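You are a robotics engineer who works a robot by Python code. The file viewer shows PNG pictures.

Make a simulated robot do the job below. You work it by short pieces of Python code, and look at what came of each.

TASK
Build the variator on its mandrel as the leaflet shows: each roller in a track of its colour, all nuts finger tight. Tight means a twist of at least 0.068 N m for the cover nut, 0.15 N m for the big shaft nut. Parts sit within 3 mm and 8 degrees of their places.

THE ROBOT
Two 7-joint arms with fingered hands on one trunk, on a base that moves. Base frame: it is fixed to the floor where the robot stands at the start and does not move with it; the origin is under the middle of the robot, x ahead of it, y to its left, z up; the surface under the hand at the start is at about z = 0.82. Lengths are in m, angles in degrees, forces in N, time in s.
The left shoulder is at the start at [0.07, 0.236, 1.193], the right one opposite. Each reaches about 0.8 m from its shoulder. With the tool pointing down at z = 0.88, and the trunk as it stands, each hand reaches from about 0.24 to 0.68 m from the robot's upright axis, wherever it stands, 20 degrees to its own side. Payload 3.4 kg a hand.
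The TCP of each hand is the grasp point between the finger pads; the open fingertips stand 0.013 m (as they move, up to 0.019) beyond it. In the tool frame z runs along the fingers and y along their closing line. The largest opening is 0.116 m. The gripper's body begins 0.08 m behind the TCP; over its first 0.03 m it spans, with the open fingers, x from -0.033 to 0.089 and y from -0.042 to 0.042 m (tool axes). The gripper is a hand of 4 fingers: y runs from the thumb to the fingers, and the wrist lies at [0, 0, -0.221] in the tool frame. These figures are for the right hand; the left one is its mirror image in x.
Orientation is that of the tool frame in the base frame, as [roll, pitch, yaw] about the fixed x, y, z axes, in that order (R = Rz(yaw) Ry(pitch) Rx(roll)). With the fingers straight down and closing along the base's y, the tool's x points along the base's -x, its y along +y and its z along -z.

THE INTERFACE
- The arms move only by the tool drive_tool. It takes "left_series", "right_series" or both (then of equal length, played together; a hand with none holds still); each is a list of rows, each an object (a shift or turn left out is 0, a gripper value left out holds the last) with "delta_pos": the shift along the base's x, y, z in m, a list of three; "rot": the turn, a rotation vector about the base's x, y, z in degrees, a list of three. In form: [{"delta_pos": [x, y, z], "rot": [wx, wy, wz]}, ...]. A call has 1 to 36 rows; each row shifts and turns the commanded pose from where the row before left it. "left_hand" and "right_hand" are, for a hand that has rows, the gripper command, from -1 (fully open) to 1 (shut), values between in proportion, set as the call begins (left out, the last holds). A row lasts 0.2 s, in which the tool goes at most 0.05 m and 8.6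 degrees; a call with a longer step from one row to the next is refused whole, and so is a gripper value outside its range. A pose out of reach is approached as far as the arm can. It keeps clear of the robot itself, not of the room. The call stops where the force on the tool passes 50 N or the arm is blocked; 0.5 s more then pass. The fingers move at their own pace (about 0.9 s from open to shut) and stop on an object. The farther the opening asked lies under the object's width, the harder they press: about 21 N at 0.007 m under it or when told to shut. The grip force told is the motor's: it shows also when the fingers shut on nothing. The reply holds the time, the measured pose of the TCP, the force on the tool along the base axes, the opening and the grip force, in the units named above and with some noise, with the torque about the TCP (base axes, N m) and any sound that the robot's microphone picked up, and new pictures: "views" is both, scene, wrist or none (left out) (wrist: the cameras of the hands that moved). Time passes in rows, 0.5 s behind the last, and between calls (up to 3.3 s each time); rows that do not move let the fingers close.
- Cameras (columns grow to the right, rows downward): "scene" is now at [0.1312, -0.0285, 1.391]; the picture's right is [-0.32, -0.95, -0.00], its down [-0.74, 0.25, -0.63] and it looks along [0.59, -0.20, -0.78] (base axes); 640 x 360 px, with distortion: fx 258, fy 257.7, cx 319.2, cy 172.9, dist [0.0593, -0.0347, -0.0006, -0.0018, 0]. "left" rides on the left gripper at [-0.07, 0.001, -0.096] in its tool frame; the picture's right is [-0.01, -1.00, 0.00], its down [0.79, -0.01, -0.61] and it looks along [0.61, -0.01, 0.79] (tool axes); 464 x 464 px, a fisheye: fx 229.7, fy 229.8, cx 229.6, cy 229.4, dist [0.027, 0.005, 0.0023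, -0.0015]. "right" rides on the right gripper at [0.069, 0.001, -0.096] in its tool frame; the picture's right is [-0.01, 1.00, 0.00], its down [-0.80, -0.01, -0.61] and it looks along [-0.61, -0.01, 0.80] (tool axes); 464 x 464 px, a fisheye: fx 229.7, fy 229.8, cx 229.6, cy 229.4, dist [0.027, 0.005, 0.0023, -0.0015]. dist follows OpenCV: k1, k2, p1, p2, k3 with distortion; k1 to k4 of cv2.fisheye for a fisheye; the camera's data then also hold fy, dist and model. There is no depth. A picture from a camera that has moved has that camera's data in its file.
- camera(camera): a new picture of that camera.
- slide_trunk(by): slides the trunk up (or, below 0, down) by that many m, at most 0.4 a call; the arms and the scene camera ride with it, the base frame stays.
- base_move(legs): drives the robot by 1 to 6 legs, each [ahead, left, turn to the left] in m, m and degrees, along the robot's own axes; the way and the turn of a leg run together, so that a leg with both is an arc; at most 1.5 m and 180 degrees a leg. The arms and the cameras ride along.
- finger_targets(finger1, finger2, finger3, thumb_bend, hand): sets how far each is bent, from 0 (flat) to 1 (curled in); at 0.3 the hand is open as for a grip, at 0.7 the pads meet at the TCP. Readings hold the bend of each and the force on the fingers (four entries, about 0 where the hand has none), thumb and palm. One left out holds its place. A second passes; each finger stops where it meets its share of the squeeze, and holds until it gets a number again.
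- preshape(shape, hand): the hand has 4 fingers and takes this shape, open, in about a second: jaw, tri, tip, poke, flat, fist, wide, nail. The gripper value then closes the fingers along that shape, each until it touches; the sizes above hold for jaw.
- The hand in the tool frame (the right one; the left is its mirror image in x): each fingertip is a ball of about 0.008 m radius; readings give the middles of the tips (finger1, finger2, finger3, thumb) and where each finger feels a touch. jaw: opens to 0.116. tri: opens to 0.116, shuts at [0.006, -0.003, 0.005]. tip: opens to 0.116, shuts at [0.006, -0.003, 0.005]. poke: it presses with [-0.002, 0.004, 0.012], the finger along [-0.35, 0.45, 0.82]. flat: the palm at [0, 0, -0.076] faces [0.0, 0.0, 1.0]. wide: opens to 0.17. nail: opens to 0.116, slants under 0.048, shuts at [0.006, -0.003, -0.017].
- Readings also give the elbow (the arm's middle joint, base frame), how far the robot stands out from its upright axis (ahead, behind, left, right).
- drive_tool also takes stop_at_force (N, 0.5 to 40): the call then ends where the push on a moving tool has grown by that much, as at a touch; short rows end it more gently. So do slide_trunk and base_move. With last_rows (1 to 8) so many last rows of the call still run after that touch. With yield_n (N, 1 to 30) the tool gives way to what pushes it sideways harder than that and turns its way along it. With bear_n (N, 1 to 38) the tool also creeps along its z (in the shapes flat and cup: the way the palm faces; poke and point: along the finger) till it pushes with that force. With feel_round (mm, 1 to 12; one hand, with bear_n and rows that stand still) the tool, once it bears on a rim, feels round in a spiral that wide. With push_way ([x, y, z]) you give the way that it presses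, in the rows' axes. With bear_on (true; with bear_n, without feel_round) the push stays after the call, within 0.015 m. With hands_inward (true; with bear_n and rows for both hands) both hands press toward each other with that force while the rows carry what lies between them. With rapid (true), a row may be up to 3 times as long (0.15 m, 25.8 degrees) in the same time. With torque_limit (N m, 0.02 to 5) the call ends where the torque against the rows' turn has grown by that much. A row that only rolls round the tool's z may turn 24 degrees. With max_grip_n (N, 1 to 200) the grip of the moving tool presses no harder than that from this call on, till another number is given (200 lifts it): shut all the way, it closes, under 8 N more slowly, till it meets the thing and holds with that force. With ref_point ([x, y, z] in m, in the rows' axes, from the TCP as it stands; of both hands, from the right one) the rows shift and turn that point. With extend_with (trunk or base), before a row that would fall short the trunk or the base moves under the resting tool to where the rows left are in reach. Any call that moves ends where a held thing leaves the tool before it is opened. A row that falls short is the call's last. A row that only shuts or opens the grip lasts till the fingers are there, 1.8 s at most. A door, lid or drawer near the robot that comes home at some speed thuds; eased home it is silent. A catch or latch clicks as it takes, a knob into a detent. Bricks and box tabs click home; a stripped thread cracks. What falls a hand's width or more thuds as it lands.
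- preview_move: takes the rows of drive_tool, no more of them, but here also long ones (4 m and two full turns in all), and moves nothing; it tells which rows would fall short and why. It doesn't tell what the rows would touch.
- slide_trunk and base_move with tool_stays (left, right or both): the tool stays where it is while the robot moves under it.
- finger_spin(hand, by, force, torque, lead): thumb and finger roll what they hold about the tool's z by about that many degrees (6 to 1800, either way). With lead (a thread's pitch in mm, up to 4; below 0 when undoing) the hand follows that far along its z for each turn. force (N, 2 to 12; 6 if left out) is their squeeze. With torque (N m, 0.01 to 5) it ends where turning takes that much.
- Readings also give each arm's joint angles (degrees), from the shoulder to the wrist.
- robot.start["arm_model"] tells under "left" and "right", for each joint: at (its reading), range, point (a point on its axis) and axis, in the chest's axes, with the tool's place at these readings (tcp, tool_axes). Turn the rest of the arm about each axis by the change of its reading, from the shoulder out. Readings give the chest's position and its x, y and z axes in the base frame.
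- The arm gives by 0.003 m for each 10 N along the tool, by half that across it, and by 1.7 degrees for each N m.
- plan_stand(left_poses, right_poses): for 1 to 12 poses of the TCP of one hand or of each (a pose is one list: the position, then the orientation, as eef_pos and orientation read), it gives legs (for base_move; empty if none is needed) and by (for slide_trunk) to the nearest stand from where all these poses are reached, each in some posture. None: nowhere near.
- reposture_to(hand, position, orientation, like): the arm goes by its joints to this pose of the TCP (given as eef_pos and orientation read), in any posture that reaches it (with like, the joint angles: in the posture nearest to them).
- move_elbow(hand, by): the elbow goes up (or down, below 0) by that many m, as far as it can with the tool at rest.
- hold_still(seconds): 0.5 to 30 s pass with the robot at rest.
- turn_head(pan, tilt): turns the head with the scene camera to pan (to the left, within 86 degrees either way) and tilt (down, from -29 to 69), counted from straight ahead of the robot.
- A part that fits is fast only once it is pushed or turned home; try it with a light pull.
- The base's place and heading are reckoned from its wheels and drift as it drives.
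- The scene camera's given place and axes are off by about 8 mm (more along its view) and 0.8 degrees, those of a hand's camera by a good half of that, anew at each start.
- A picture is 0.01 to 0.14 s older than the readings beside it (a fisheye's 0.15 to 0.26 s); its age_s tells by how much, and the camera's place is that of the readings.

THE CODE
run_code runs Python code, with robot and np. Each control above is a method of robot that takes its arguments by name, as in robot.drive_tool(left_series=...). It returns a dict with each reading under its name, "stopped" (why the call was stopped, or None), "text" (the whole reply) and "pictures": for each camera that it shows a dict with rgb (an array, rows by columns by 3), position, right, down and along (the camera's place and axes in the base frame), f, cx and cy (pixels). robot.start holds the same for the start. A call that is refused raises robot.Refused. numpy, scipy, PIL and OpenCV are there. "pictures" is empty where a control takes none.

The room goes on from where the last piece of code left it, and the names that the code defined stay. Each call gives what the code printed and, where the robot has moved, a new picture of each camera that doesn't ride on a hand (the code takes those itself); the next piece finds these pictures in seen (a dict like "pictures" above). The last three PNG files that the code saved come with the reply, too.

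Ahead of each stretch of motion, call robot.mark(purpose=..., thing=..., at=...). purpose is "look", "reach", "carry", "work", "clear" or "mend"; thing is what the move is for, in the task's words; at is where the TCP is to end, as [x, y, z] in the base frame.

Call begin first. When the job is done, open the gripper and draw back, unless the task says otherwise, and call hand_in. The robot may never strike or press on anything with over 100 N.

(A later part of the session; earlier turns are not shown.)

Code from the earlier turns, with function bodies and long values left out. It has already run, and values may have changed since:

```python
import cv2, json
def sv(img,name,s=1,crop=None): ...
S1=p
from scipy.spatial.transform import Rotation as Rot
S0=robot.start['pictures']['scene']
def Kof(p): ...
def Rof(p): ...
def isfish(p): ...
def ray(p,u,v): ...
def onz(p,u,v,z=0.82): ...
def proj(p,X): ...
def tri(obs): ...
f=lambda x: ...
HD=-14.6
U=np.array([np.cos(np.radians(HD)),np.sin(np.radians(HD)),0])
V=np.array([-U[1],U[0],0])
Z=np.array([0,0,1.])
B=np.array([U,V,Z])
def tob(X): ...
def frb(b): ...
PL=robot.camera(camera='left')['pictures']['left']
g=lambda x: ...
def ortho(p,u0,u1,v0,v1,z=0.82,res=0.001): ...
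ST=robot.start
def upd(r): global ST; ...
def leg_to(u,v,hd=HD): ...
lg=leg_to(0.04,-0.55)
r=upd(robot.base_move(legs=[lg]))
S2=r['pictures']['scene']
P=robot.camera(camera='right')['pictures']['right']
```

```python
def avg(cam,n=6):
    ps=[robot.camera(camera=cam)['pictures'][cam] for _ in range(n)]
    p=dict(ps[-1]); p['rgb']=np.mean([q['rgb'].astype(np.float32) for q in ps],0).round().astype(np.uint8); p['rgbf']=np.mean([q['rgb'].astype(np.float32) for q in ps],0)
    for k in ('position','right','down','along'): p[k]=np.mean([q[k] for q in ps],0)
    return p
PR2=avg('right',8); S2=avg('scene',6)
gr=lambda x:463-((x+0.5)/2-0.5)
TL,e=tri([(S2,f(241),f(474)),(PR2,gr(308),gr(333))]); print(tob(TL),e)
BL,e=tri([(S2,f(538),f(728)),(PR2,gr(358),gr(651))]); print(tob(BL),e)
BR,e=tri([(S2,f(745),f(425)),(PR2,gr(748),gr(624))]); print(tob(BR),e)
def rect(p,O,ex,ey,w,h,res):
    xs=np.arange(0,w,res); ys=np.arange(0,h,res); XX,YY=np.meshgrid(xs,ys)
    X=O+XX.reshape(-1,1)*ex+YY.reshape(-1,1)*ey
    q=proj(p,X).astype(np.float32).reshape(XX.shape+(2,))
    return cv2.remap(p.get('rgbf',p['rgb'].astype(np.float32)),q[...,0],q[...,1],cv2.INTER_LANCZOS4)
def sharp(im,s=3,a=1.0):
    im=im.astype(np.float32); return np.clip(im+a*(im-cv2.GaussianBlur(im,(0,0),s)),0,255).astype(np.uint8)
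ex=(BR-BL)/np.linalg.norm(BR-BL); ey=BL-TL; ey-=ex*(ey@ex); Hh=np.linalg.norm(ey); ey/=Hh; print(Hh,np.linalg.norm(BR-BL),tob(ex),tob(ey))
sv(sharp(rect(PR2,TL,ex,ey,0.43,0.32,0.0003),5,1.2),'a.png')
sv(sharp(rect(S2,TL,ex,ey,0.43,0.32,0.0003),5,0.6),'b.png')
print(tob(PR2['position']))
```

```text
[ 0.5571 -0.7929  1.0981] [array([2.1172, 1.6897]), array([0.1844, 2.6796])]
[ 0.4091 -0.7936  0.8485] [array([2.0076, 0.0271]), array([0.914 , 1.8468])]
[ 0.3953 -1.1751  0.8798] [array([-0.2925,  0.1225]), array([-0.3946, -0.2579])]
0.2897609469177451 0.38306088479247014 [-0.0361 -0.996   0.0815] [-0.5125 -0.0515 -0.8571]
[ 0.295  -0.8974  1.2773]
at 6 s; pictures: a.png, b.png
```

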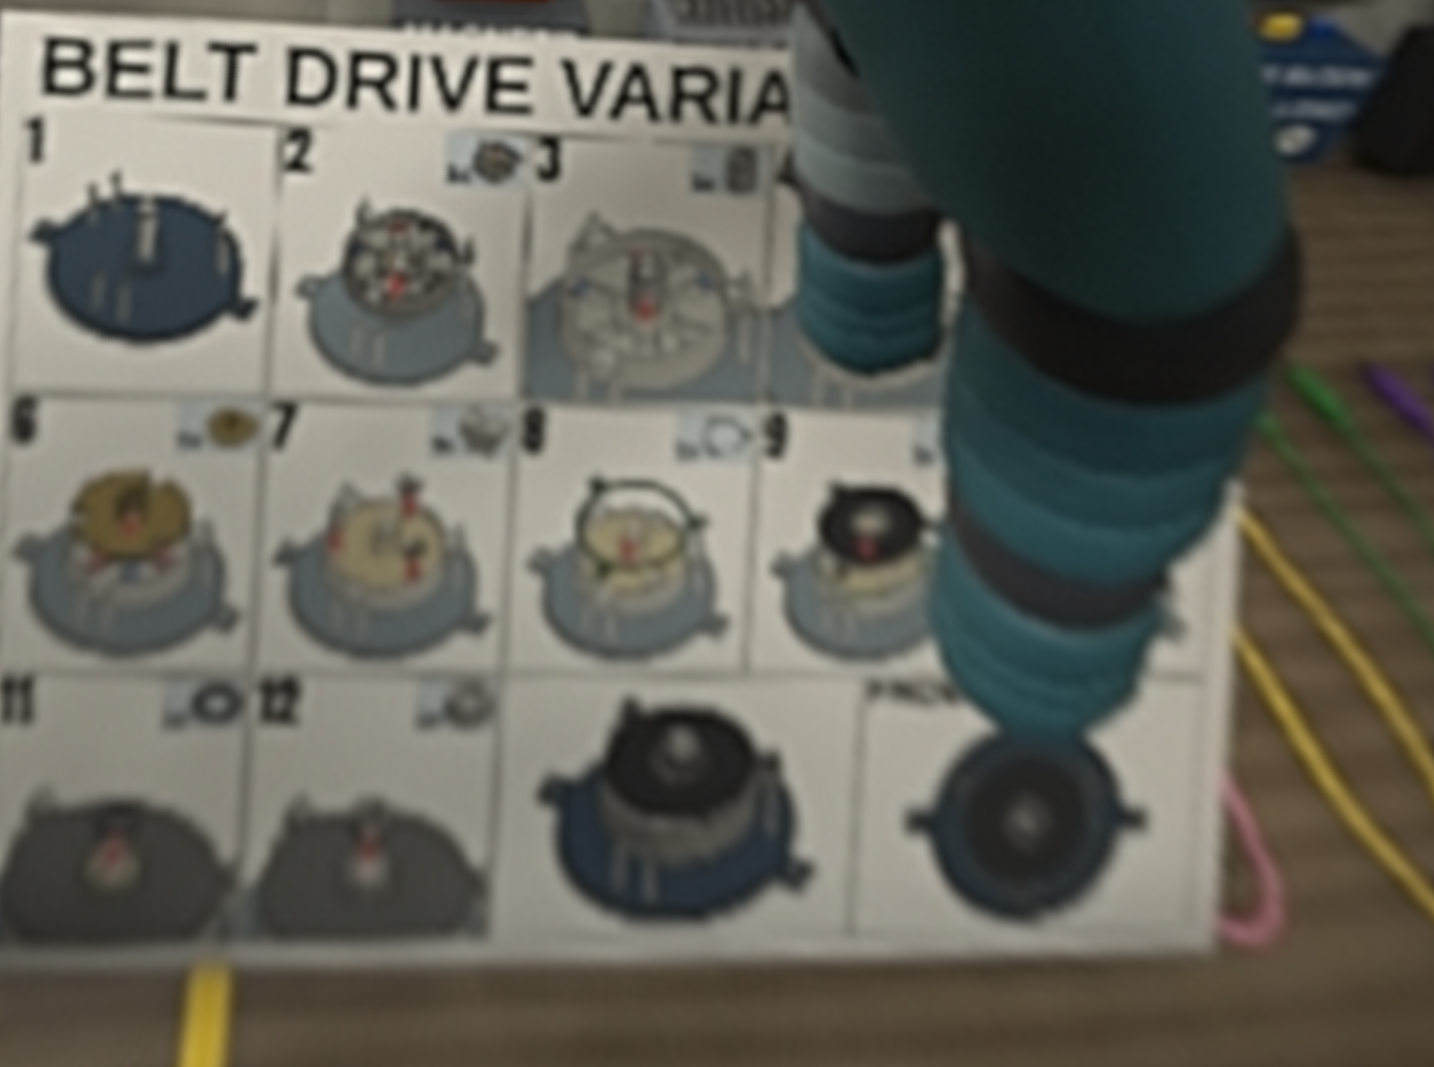

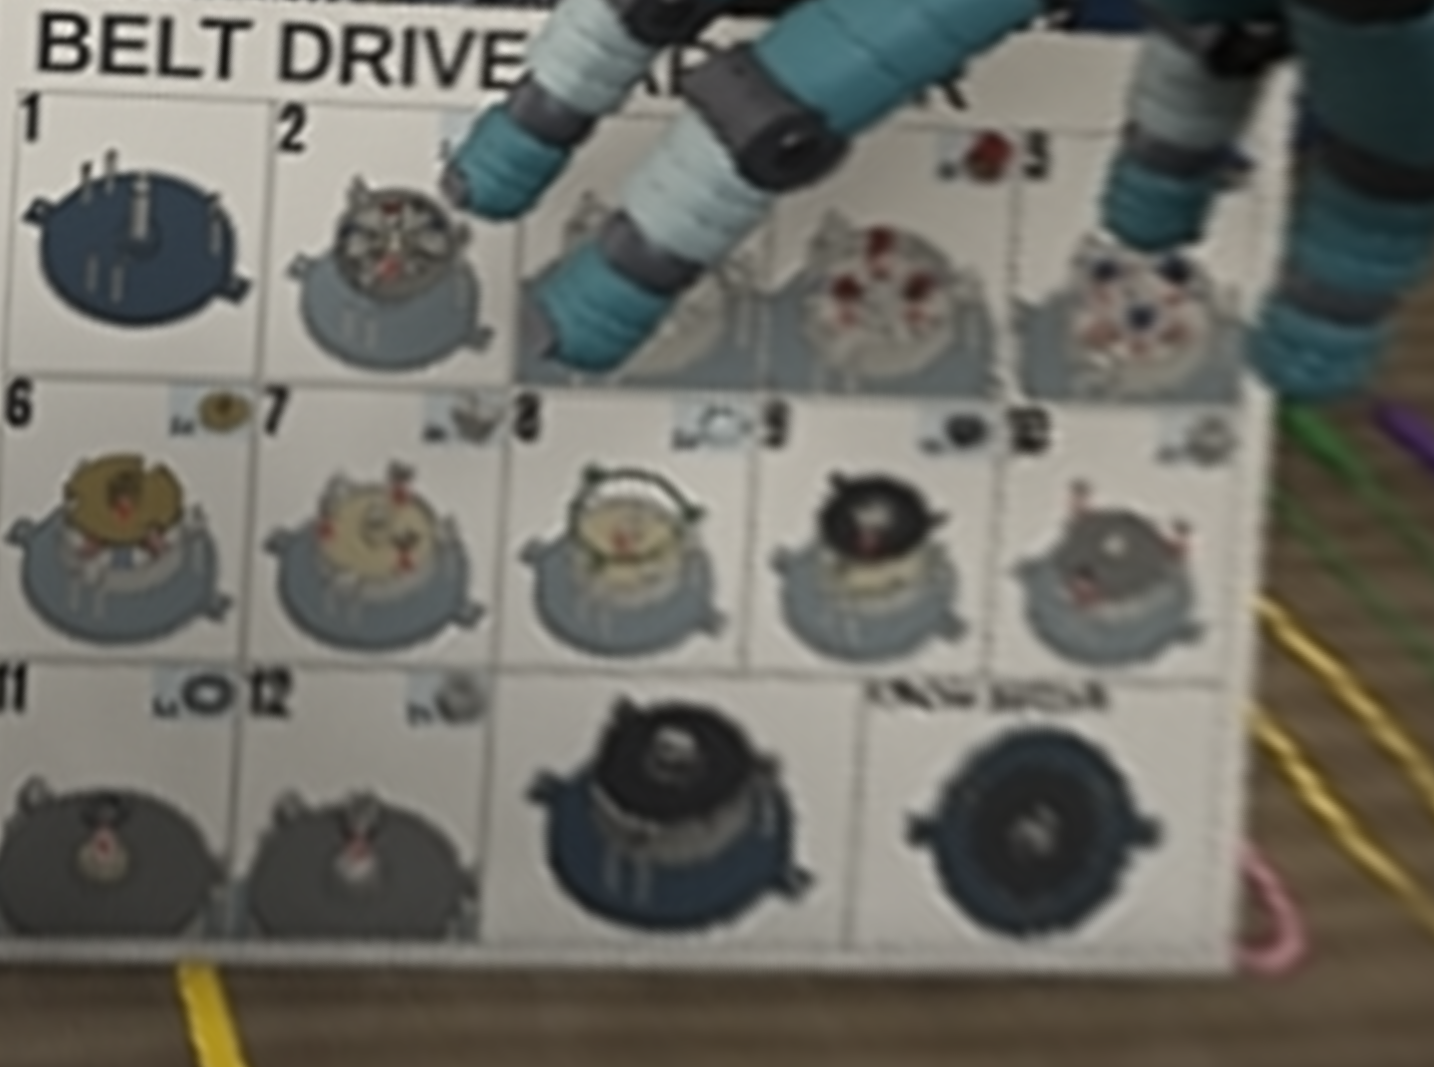

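```python
import time
for P_,pts in ((S2,[(f(538),f(728)),(f(745),f(425))]),(PR2,[(gr(358),gr(651)),(gr(748),gr(624))])):
    print([tob(onz(P_,*q,0.823)) for q in pts])
def pose(h,st=None):
    st=st or ST
    return np.array(st[h+'_eef_pos'],float),Rot.from_euler('xyz',st[h+'_orientation'],degrees=True)
def Rdown(yaw=0,pitch=0):
    # fingers down; yaw 0: tool x along -U (bench), closing along V; pitch>0 tilts fingers toward -tool x
    return Rot.from_euler('z',HD+yaw,degrees=True)*Rot.from_euler('y',-pitch,degrees=True)*Rot.from_euler('xyz',[180,0,180],degrees=True)
def path_rows(p0,R0,wps,step=0.04,dang=7.5,n=None,ease=True,blend=0.03):
    """wps: list of (pos,R or None). Smooth flowing path through the waypoints with rounded corners."""
    P=[np.array(p0,float)]; Rs=[R0]
    for p,R in wps:
        P.append(np.array(p,float)); Rs.append(R if R is not None else Rs[-1])
    cost=[max(np.linalg.norm(P[i+1]-P[i])/step,np.degrees((Rs[i+1]*Rs[i].inv()).magnitude())/dang,1e-6) for i in range(len(P)-1)]
    cum=np.concatenate([[0],np.cumsum(cost)]); T=cum[-1]
    def at(s):
        s=min(max(s,0),T); i=min(np.searchsorted(cum,s,side='right')-1,len(cost)-1); a=(s-cum[i])/cost[i]
        return P[i]+a*(P[i+1]-P[i]), Rot.from_rotvec((Rs[i+1]*Rs[i].inv()).as_rotvec()*a)*Rs[i]
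    if n is None: n=max(1,int(np.ceil(T+(1.0 if (ease and T>1) else 0))))
    w=np.ones(n)
    if ease and n>=3: w[0]=0.55; w[-1]=0.45
    ss=np.cumsum(w)/w.sum()*T
    rows=[]; pp,Rp=P[0],Rs[0]
    for s in ss:
        p,R=at(s)
        rows.append({'delta_pos':[float(x) for x in p-pp],'rot':[float(x) for x in np.degrees((R*Rp.inv()).as_rotvec())]}); pp,Rp=p,R
    return rows
def brief(r,h):
    p,R=pose(h,r)
    print(h,'t',r['t'],'pos',p,'b',tob(p),'ori',r[h+'_orientation'],'F',r[h+'_contact_force'],'M',r[h+'_moment'],'w',r[h+'_width'],'g',r[h+'_gripper_force'],'j',r[h+'_joint angles'],'STOP:',r['stopped'])
def extra(r):
    known=('t:','left_','right_','trunk travel','robot x','stands out','chest','head pan')
    for l in r['text'].split('\n'):
        if not l.startswith(known): print('  >>',l)
def go(h,wps,grip=None,step=0.04,dang=7.5,n=None,ease=True,tail=0,quiet=False,**kw):
    p0,R0=pose(h); rows=path_rows(p0,R0,wps,step,dang,n,ease)+[{'delta_pos':[0,0,0]}]*tail
    while rows:
        a={h+'_series':rows[:36]}; rows=rows[36:]
        if grip is not None: a[h+'_hand']=grip
        r=upd(robot.drive_tool(**a,**kw))
        if r['stopped']: break
    if not quiet: brief(r,h); extra(r)
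    return r
def prev(h,wps):
    p0,R0=pose(h); rows=[]; 
    for p,R in wps:
        R=R if R is not None else R0
        rows.append({'delta_pos':[float(x) for x in np.array(p)-p0],'rot':[float(x) for x in np.degrees((R*R0.inv()).as_rotvec())]}); p0,R0=np.array(p),R
    r=robot.preview_move(**{h+'_series':rows}); print(r['text']); return r
print(Rdown(0,35).as_matrix()[:,2]@B.T)
prev('right',[(frb([0.465,-0.96,1.02]),Rdown(0,35)),(frb([0.465,-1.12,1.02]),Rdown(0,35))])
```

```text
[array([ 0.4264, -0.7991,  0.823 ]), array([ 0.4241, -1.2337,  0.823 ])]
[array([ 0.412 , -0.7895,  0.823 ]), array([ 0.4103, -1.2139,  0.823 ])]
[ 0.5736  0.     -0.8192]
every row is in reach
right fingertips at the last pose, as now bent (base frame): [[0.172, -1.132, 1.006], [0.202, -1.14, 1.028], [0.169, -1.267, 1.028], [0.138, -1.26, 1.006]]
at 6 s; pictures: scene
```

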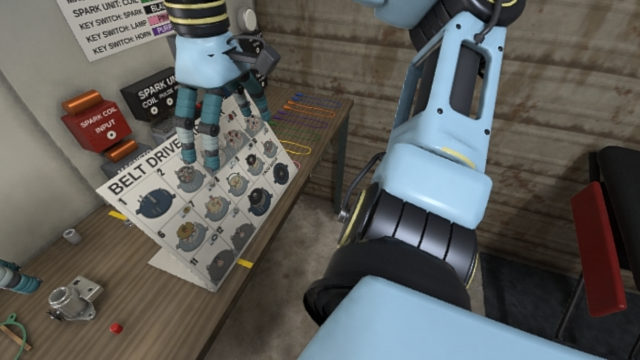

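```python
robot.mark(purpose='look',thing='leaflet',at=list(frb([0.457,-0.955,1.02])))
r=go('right',[(frb([0.457,-0.955,1.02]),Rdown(0,35))])
L1=avg('right',10); sv(L1['rgb'][::-1,::-1],'r.png',2)
TLp=frb([0.553,-0.793,1.098]); exl=-V; eyl=frb([0.412-0.553,0,0.823-1.098]); eyl/=np.linalg.norm(eyl)
sv(sharp(rect(L1,TLp+exl*0.05+eyl*0.02,exl,eyl,0.27,0.28,0.0002),5,1.2),'a.png')
```

```text
right t 7.4 pos [ 0.2003 -1.0381  1.021 ] b [ 0.4555 -0.9541  1.021 ] ori [179.9, 34.8, 165.1] F [-0.1, 0.1, 0.4] M [-0.01, 0.01, 0.03] w 0.1159 g 0.0 j [42.9, 114.9, -48.9, 134.4, -98.5, 44.4, 124.3] STOP: None
  >> right joints allow a turn about the tool's z of: [50.0, -300.0]
at 7 s; pictures: scene, r.png, a.png
```

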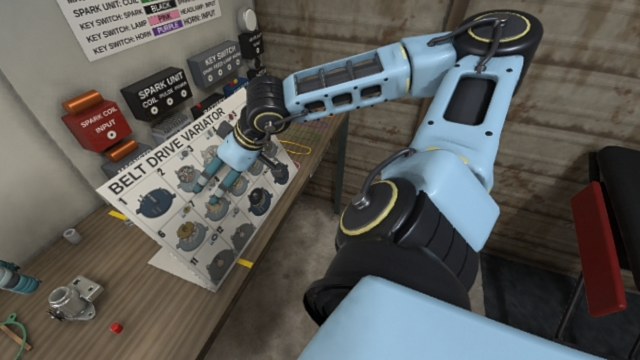

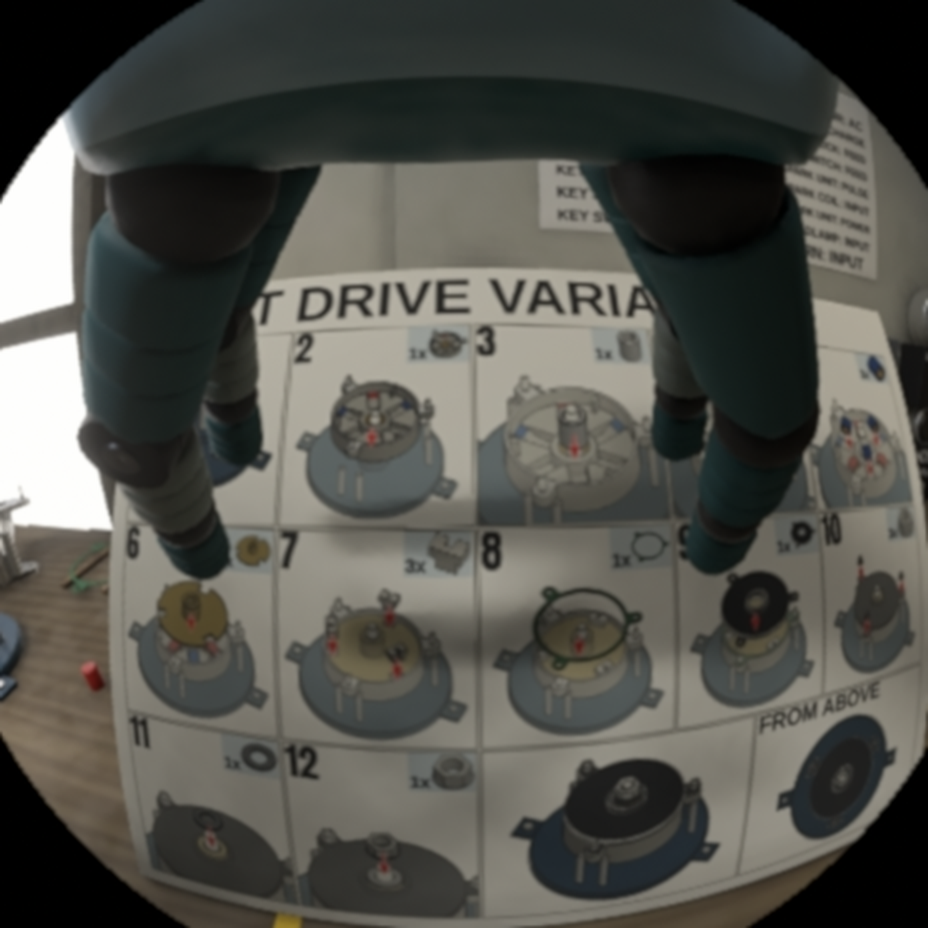

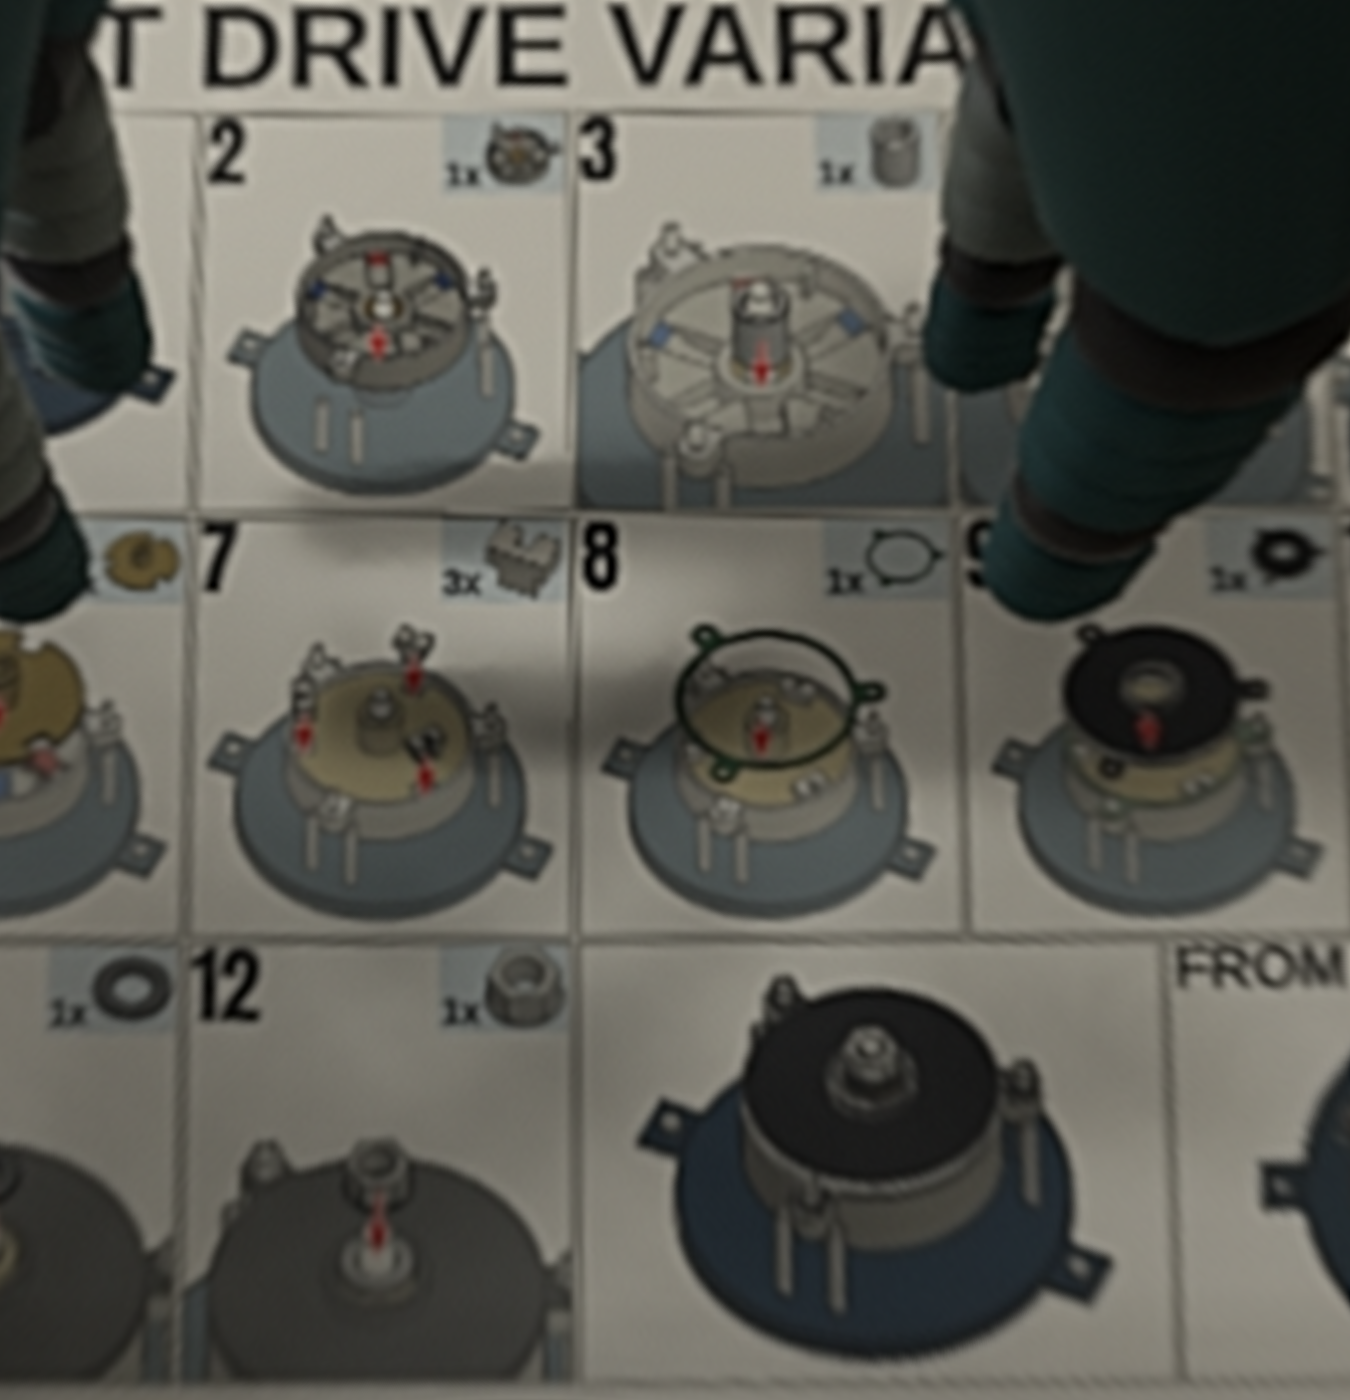

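```python
robot.mark(purpose='look',thing='leaflet',at=list(frb([0.457,-1.125,1.02])))
r=go('right',[(frb([0.457,-1.125,1.02]),Rdown(0,35))])
L2=avg('right',12); sv(L2['rgb'][::-1,::-1],'r.png',2)
sv(sharp(1.25*rect(L2,TLp+exl*0.23+eyl*0.025,exl,eyl,0.2,0.27,0.00018),6,1.4),'a.png')
sv(sharp(1.4*rect(L1,TLp+exl*0.0+eyl*0.12,exl,eyl,0.26,0.09,0.00015),7,1.6),'b.png')
```

```text
right t 9.9 pos [ 0.1594 -1.2003  1.022 ] b [ 0.4568 -1.1214  1.022 ] ori [-179.8, 34.9, 165.5] F [-0.7, -0.3, 0.5] M [0.01, 0.01, 0.0] w 0.1159 g 0.1 j [48.1, 114.6, -60.3, 104.4, -69.4, 42.4, 77.7] STOP: None
  >> right joints allow a turn about the tool's z of: [170.0, -250.0]
at 10 s; pictures: scene, r.png, a.png, b.png
```

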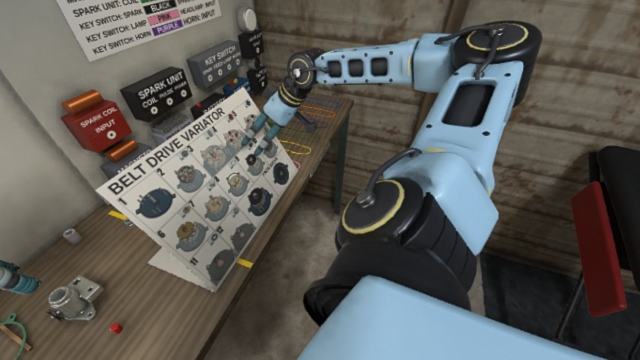

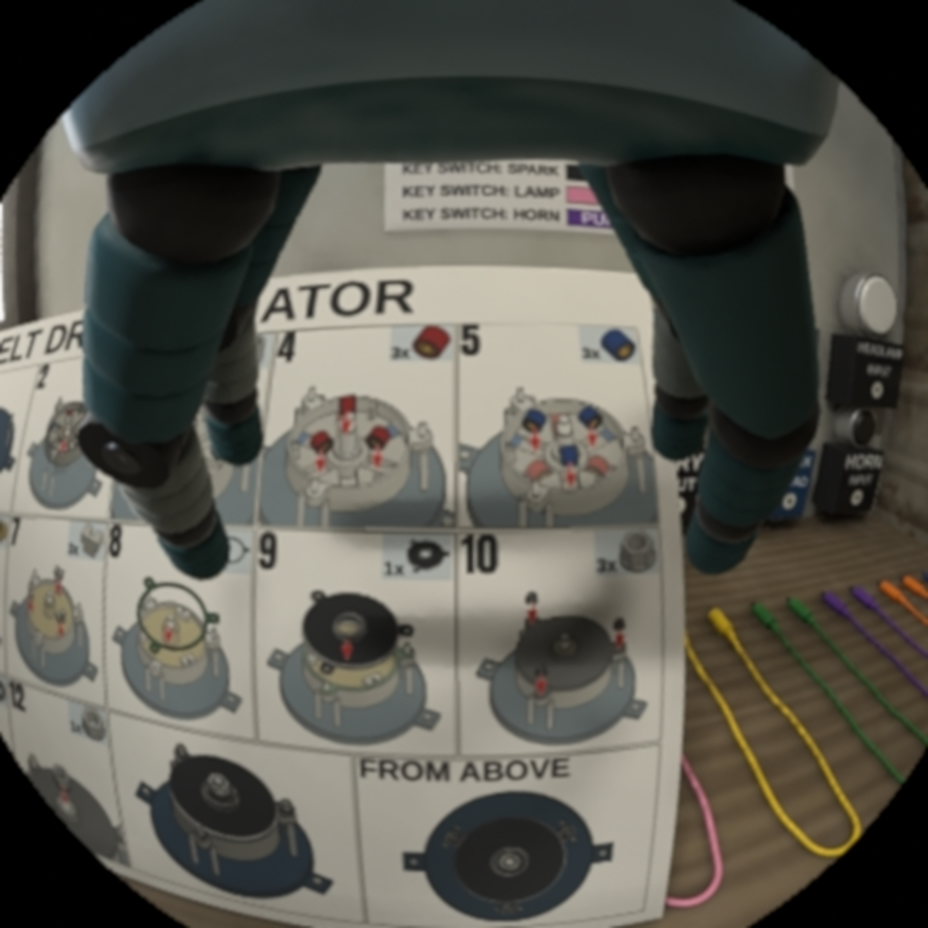

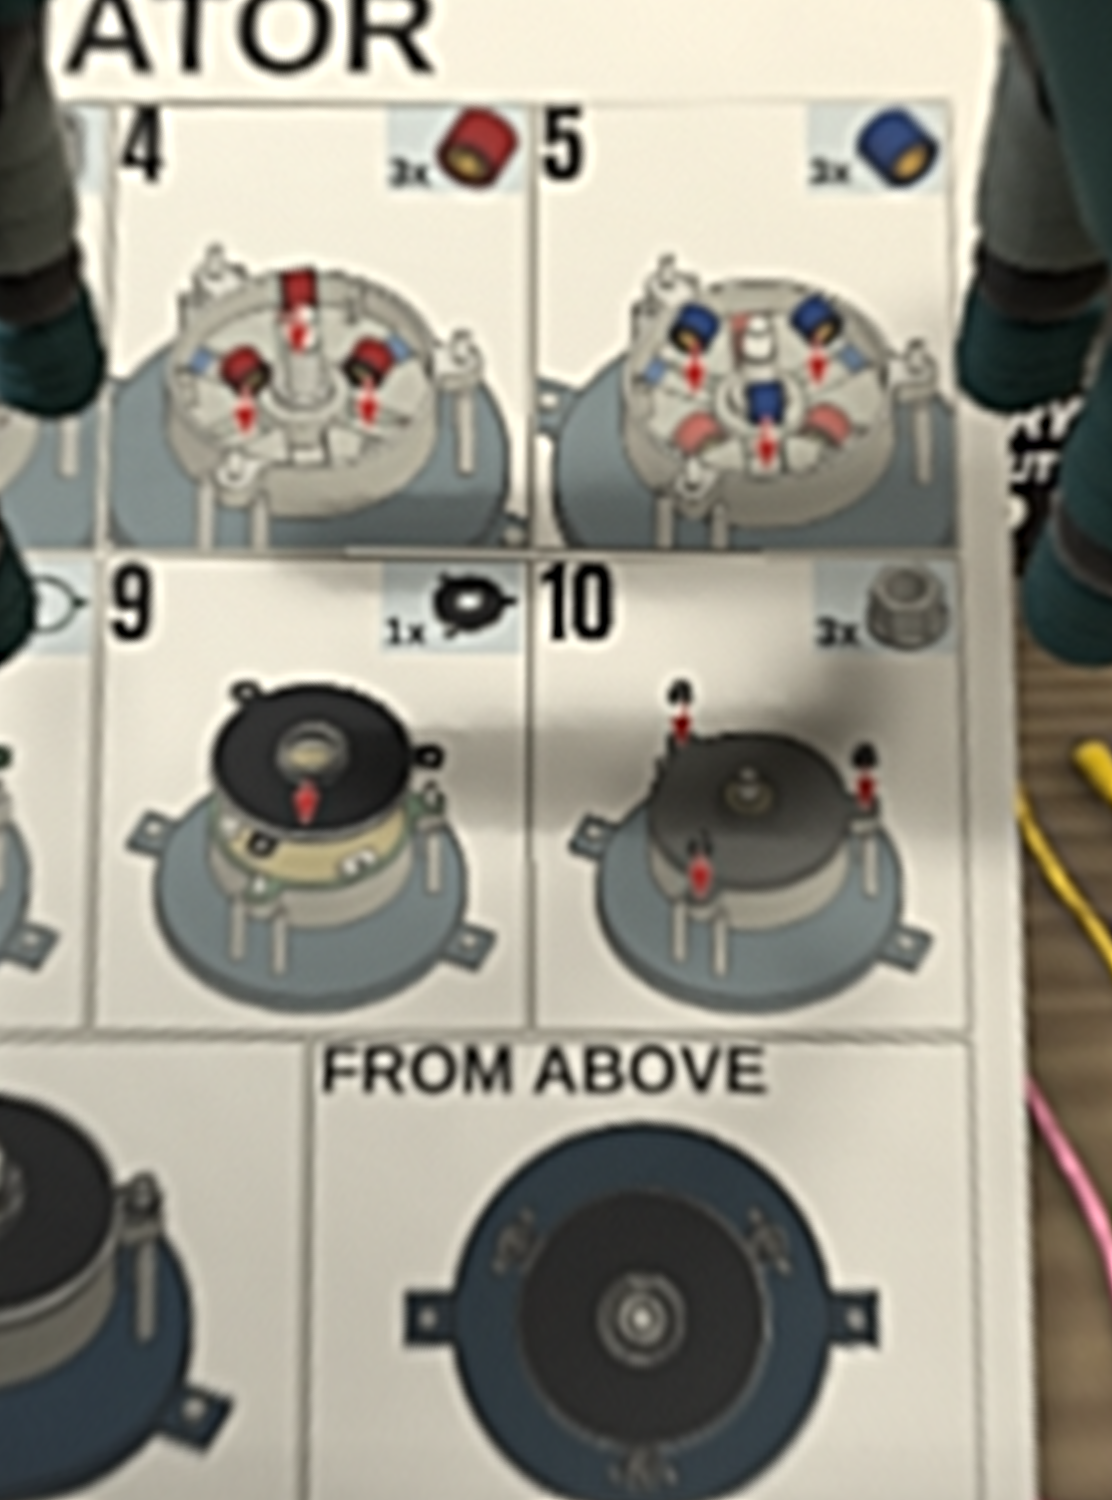

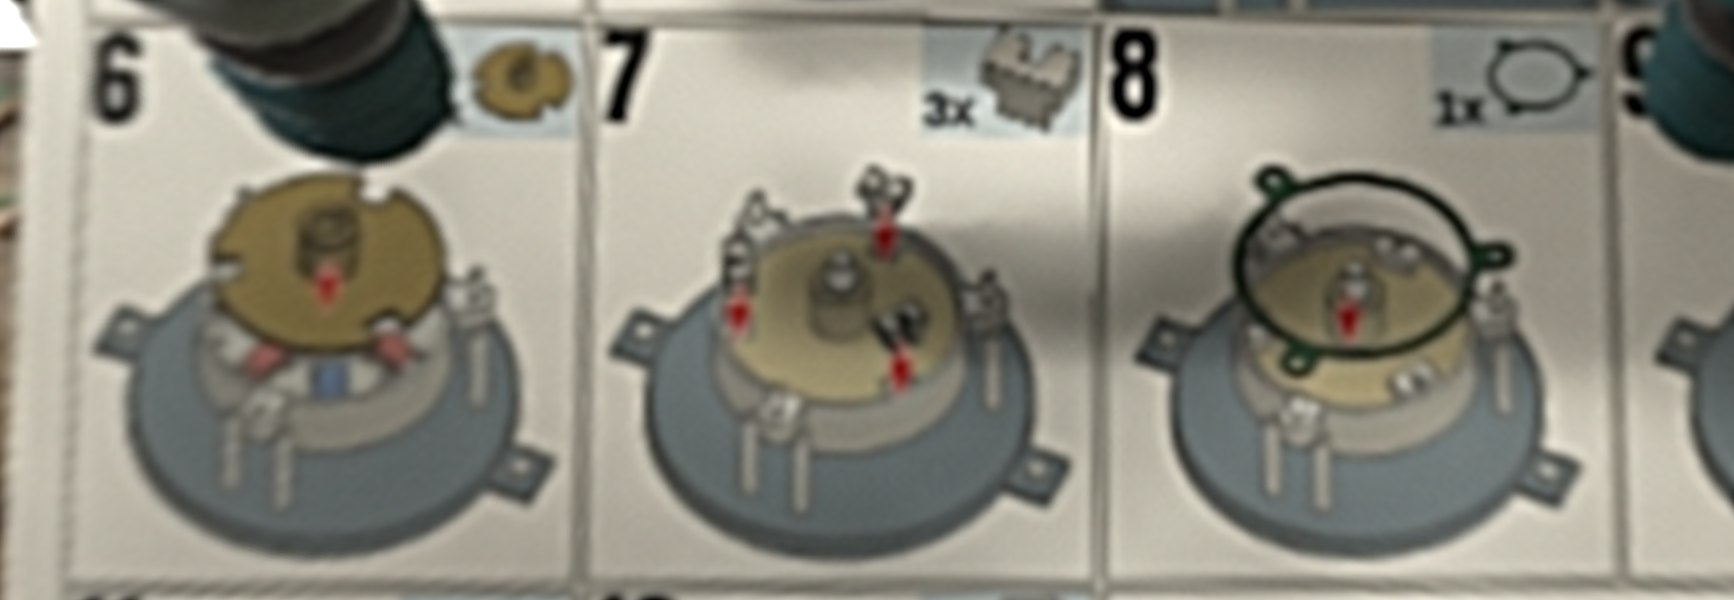

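```python
from scipy.signal import fftconvolve
def deconv(p,sig=0.95,it=25):
    im=p.get('rgbf',p['rgb'].astype(np.float32)).astype(np.float32)+5
    e=im.copy()
    for _ in range(it):
        e=e*cv2.GaussianBlur(im/np.maximum(cv2.GaussianBlur(e,(0,0),sig),1e-3),(0,0),sig)
    q=dict(p); q['rgbf']=e-5; q['rgb']=np.clip(e-5,0,255).astype(np.uint8); return q
def u8(a): return np.clip(a,0,255).astype(np.uint8)
D1=deconv(L1); D2=deconv(L2)
sv(u8(1.6*rect(D1,TLp+exl*0.088+eyl*0.12,exl,eyl,0.155,0.088,0.0001)),'a.png')
sv(u8(1.3*rect(D1,TLp+exl*0.088+eyl*0.04,exl,eyl,0.155,0.085,0.0001)),'b.png')
sv(u8(1.2*rect(D2,TLp+exl*0.245+eyl*0.04,exl,eyl,0.16,0.085,0.0001)),'c.png')
```

```text
at 10 s; pictures: a.png, b.png, c.png
```

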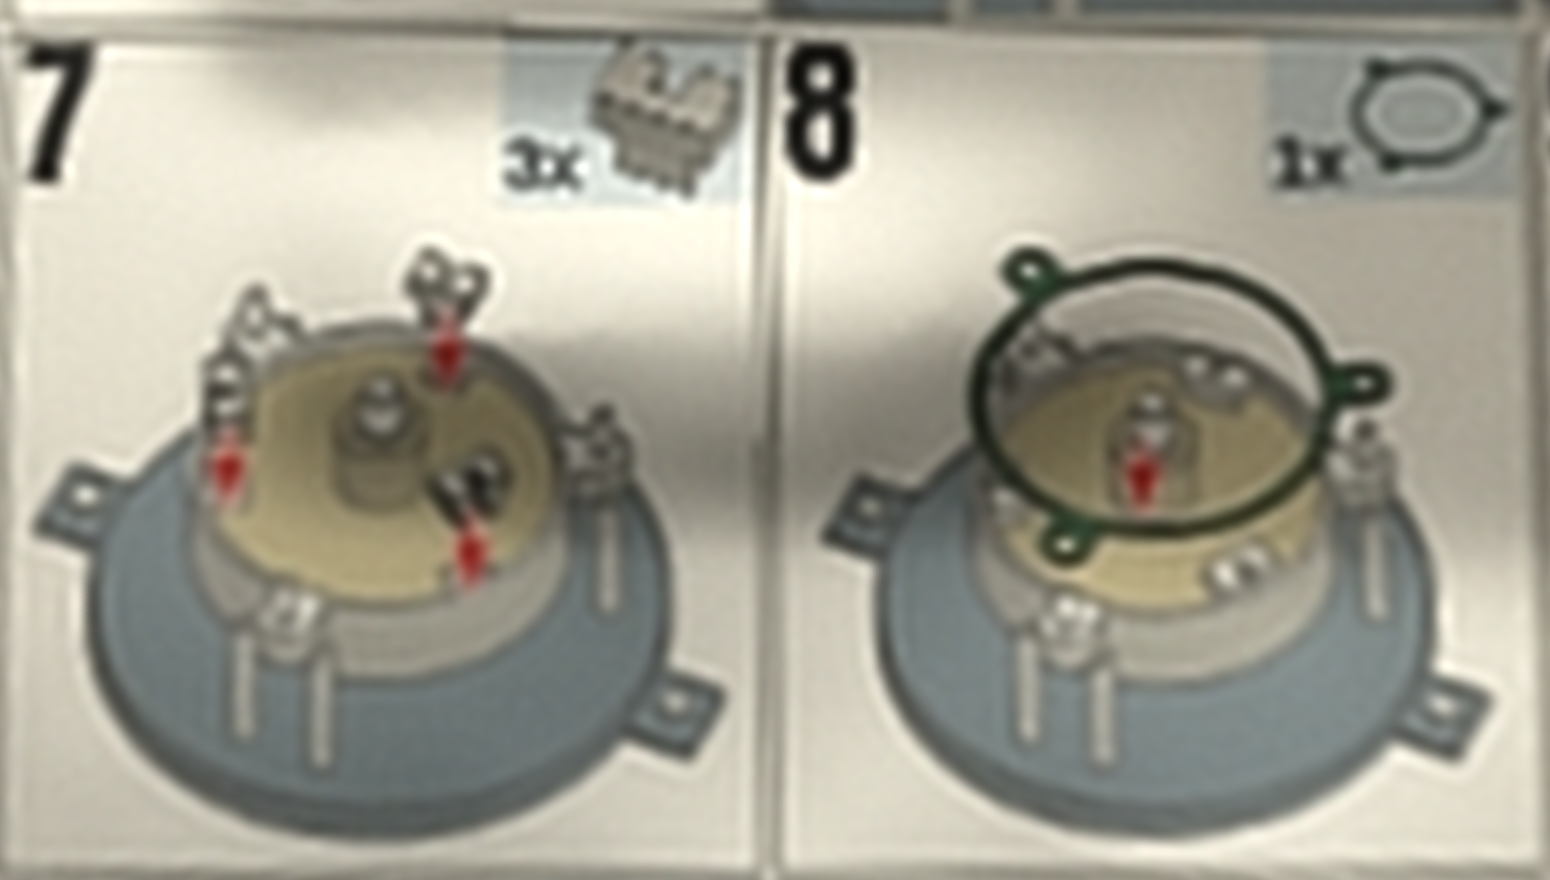

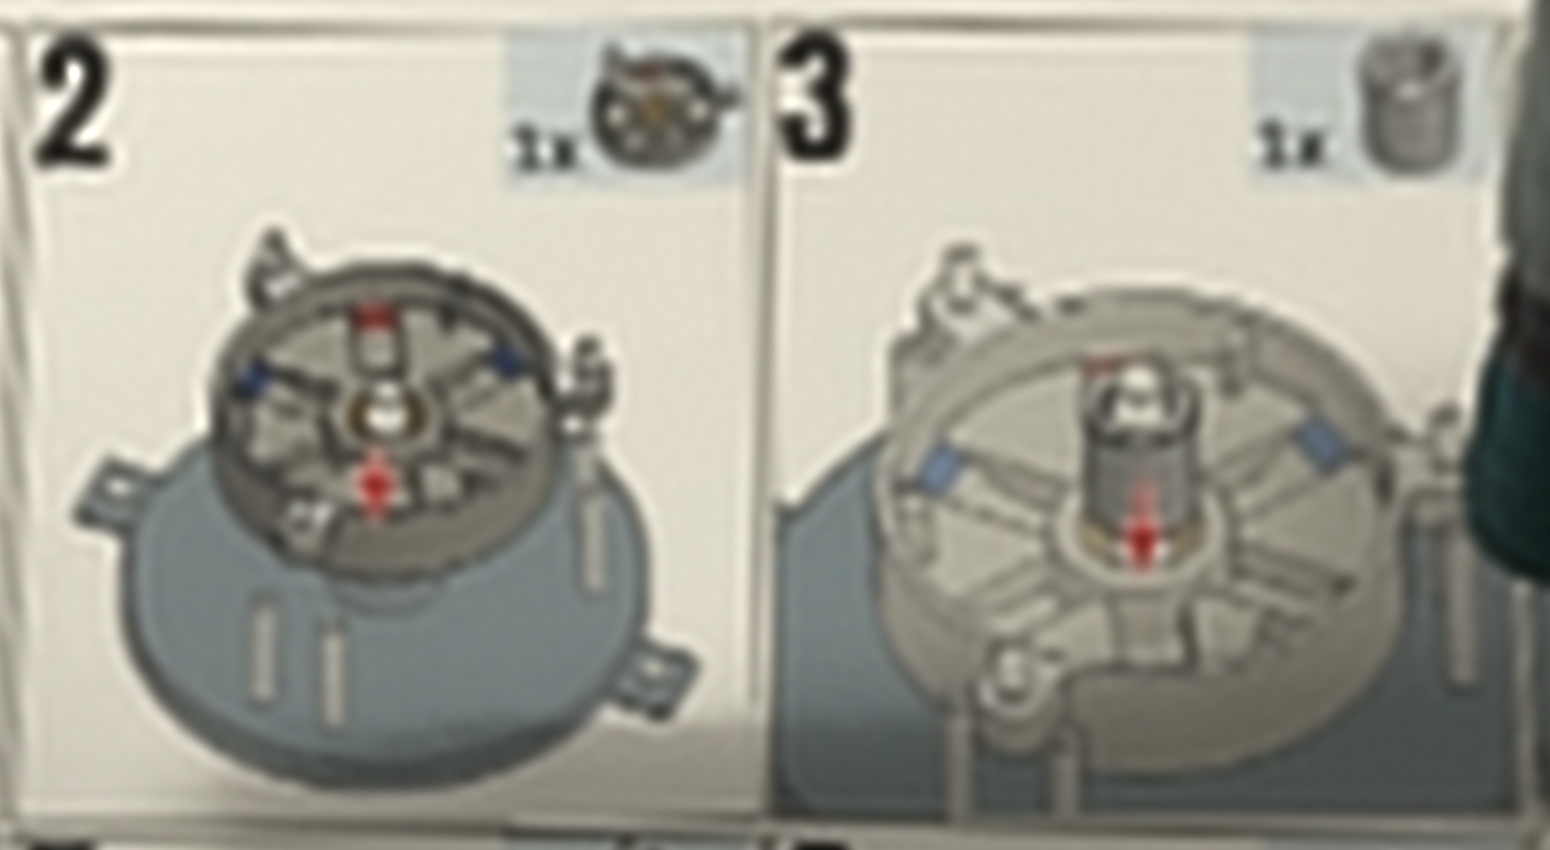

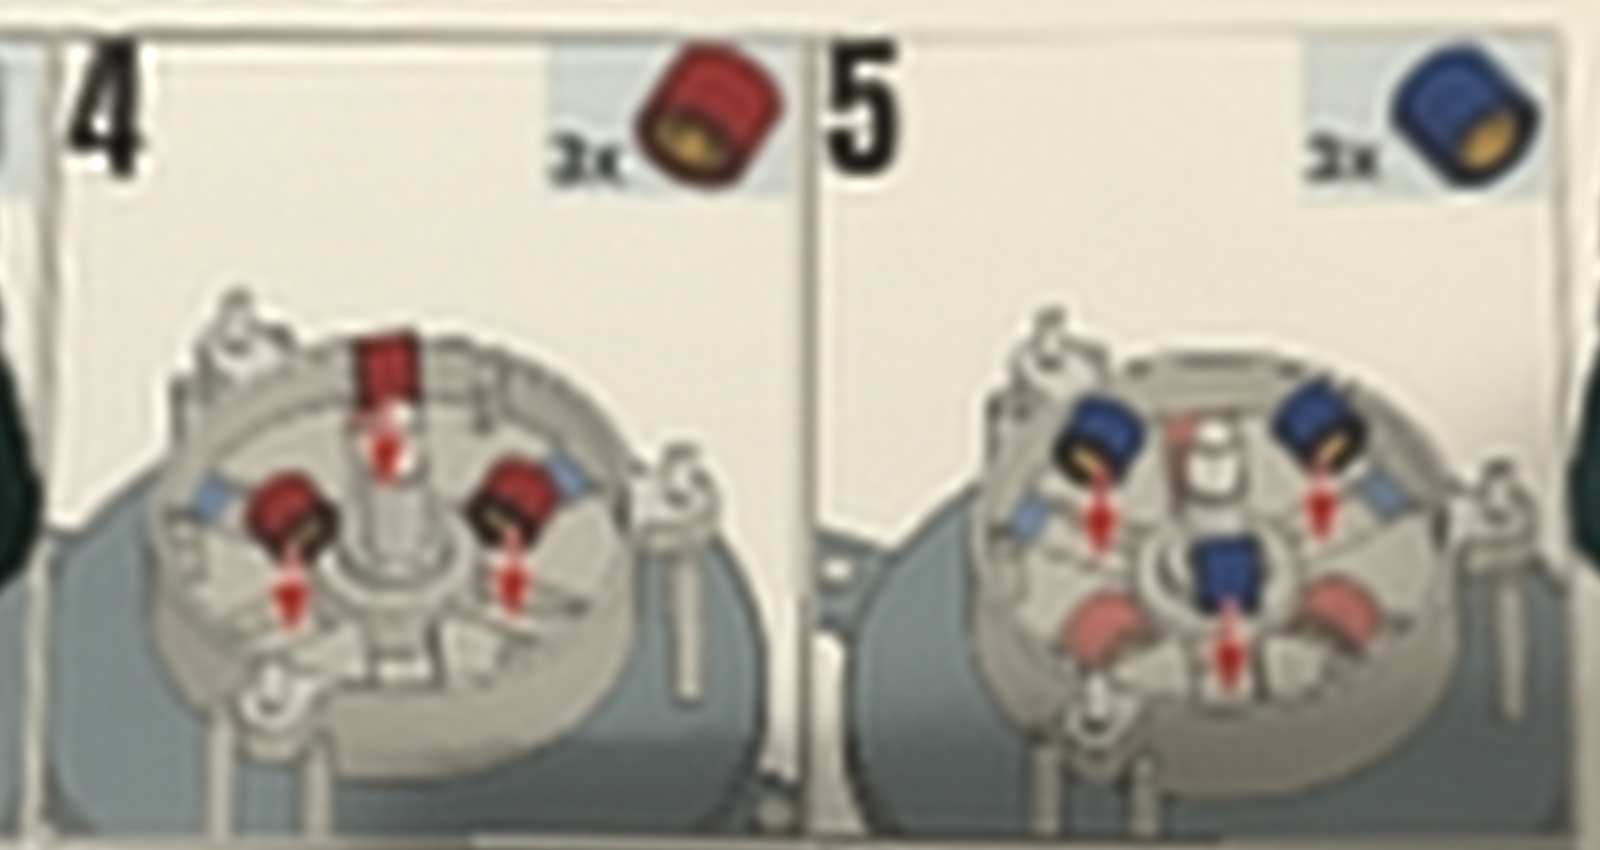

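```python
def go2(wl,wr,gl=None,gr_=None,step=0.04,dang=7.5,**kw):
    pl,Rl=pose('left'); pr,Rr=pose('right')
    n=max(len(path_rows(pl,Rl,wl,step,dang)),len(path_rows(pr,Rr,wr,step,dang)))
    a=path_rows(pl,Rl,wl,step,dang,n); b=path_rows(pr,Rr,wr,step,dang,n)
    while a:
        k={'left_series':a[:36],'right_series':b[:36]}; a=a[36:]; b=b[36:]
        if gl is not None: k['left_hand']=gl
        if gr_ is not None: k['right_hand']=gr_
        r=upd(robot.drive_tool(**k,**kw))
        if r['stopped']: break
    brief(r,'left'); brief(r,'right'); extra(r); return r
wr=[(frb([0.40,-1.02,1.10]),Rdown(0,22)),(frb([0.44,-0.86,1.17]),Rdown(0,8)),(frb([0.58,-0.78,1.17]),Rdown(0,0))]
prev('right',wr)
prev('left',[(frb([0.50,-0.2,1.15]),Rdown(-90,0))])
prev('left',[(frb([0.50,-0.2,1.15]),Rdown(90,0))])
prev('left',[(frb([0.48,-0.4,1.15]),Rdown(90,0)),(frb([0.50,-0.2,1.15]),Rdown(180,0))])
prev('left',[(frb([0.48,-0.4,1.15]),Rdown(-90,0)),(frb([0.50,-0.2,1.15]),Rdown(-180,0))])
# forward kinematics from the arm model
AM=robot.start['arm_model']
def fk(h,q,st=None):
    st=st or ST; m=AM[h]; R=np.eye(3); t=np.zeros(3); pts=[]
    for i in range(7):
        a=np.array(m['axis'][i]); a=a/np.linalg.norm(a); p=np.array(m['point'][i]); pts.append(R@p+t)
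        Ri=Rot.from_rotvec(a*np.radians(q[i]-m['at'][i])).as_matrix()
        t=t+R@(p-Ri@p); R=R@Ri
    C=np.array(st['chest axes']); c=np.array(st['chest position'])
    return R@np.array(m['tcp'])+t, R@np.array(m['tool_axes']).T, np.array(pts)
for h in ('left','right'):
    p,R,pts=fk(h,ST[h+'_joint angles']); C=np.array(ST['chest axes']); c=np.array(ST['chest position'])
    print(h,C@p+c,C.T@p+c,ST[h+'_eef_pos'])
```

```text
every row is in reach
right fingertips at the last pose, as now bent (base frame): [[0.363, -0.835, 1.163], [0.4, -0.845, 1.163], [0.367, -0.973, 1.163], [0.33, -0.963, 1.163]]
every row is in reach
left fingertips at the last pose, as now bent (base frame): [[0.492, -0.353, 1.146], [0.501, -0.316, 1.146], [0.374, -0.282, 1.146], [0.364, -0.319, 1.146]]
every row is in reach
left fingertips at the last pose, as now bent (base frame): [[0.374, -0.282, 1.146], [0.364, -0.319, 1.146], [0.492, -0.353, 1.146], [0.501, -0.316, 1.146]]
every row is in reach
left fingertips at the last pose, as now bent (base frame): [[0.398, -0.377, 1.146], [0.434, -0.386, 1.146], [0.468, -0.259, 1.146], [0.431, -0.249, 1.146]]
left hand would fall short: row 2 (row 2: joint 6, 7 at its end (1 is at the shoulder); short by 0.106 m and 48.0 degrees; another posture of the arm reaches the last pose; with extend_with the robot looks for a place from which the rows are in reach)
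left fingertips at the last pose, as now bent (base frame): [[0.398, -0.377, 1.146], [0.434, -0.386, 1.146], [0.468, -0.259, 1.146], [0.431, -0.249, 1.146]]
left [ 0.2942 -0.4543  1.152 ] [ 0.2845 -0.6743  1.1506] [0.2854, -0.6766, 1.1497]
right [ 0.4619 -0.9681  1.0256] [ 0.1594 -1.1996  1.0219] [0.1594, -1.2003, 1.022]
at 10 s; pictures: scene
```

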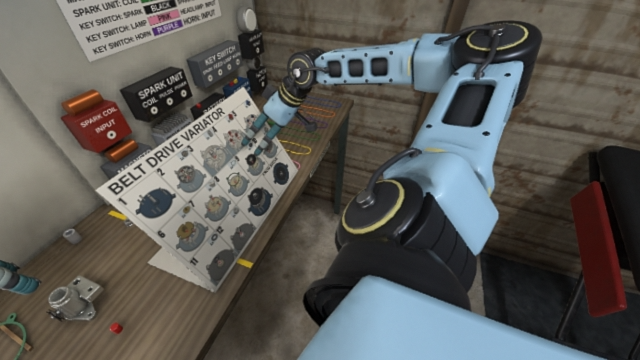

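```python
robot.mark(purpose='reach',thing='variator housing',at=list(frb([0.58,-0.15,1.12])))
r=go2([(frb([0.58,-0.15,1.12]),Rdown(90,0))],wr)
r=upd(robot.turn_head(pan=0,tilt=52))
S3=avg('scene',5); PL3=avg('left',8); PR3=avg('right',8)
sv(S3['rgb'],'a.png',2.5); sv(PL3['rgb'],'l.png',2.2); sv(PR3['rgb'][::-1,::-1],'r.png',2.2)
```

```text
left t 14.2 pos [ 0.5266 -0.289   1.1189] b [ 0.5824 -0.1469  1.1189] ori [179.7, 0.1, -104.6] F [-0.2, -0.3, -0.4] M [0.02, 0.02, 0.02] w 0.1159 g 0.0 j [111.0, 54.4, -95.3, 65.1, -83.9, 105.8, 12.1] STOP: None
right t 14.2 pos [ 0.3643 -0.9042  1.1675] b [ 0.5805 -0.7832  1.1675] ori [179.7, 0.4, 165.6] F [0.8, -0.5, 1.1] M [0.0, 0.0, 0.02] w 0.1159 g 0.1 j [-66.5, 146.1, 88.4, 67.3, -76.0, 107.3, 123.9] STOP: None
  >> left joints allow a turn about the tool's z of: [180.0, -160.0]
  >> right joints allow a turn about the tool's z of: [40.0, -290.0]
at 16 s; pictures: scene, a.png, l.png, r.png
```

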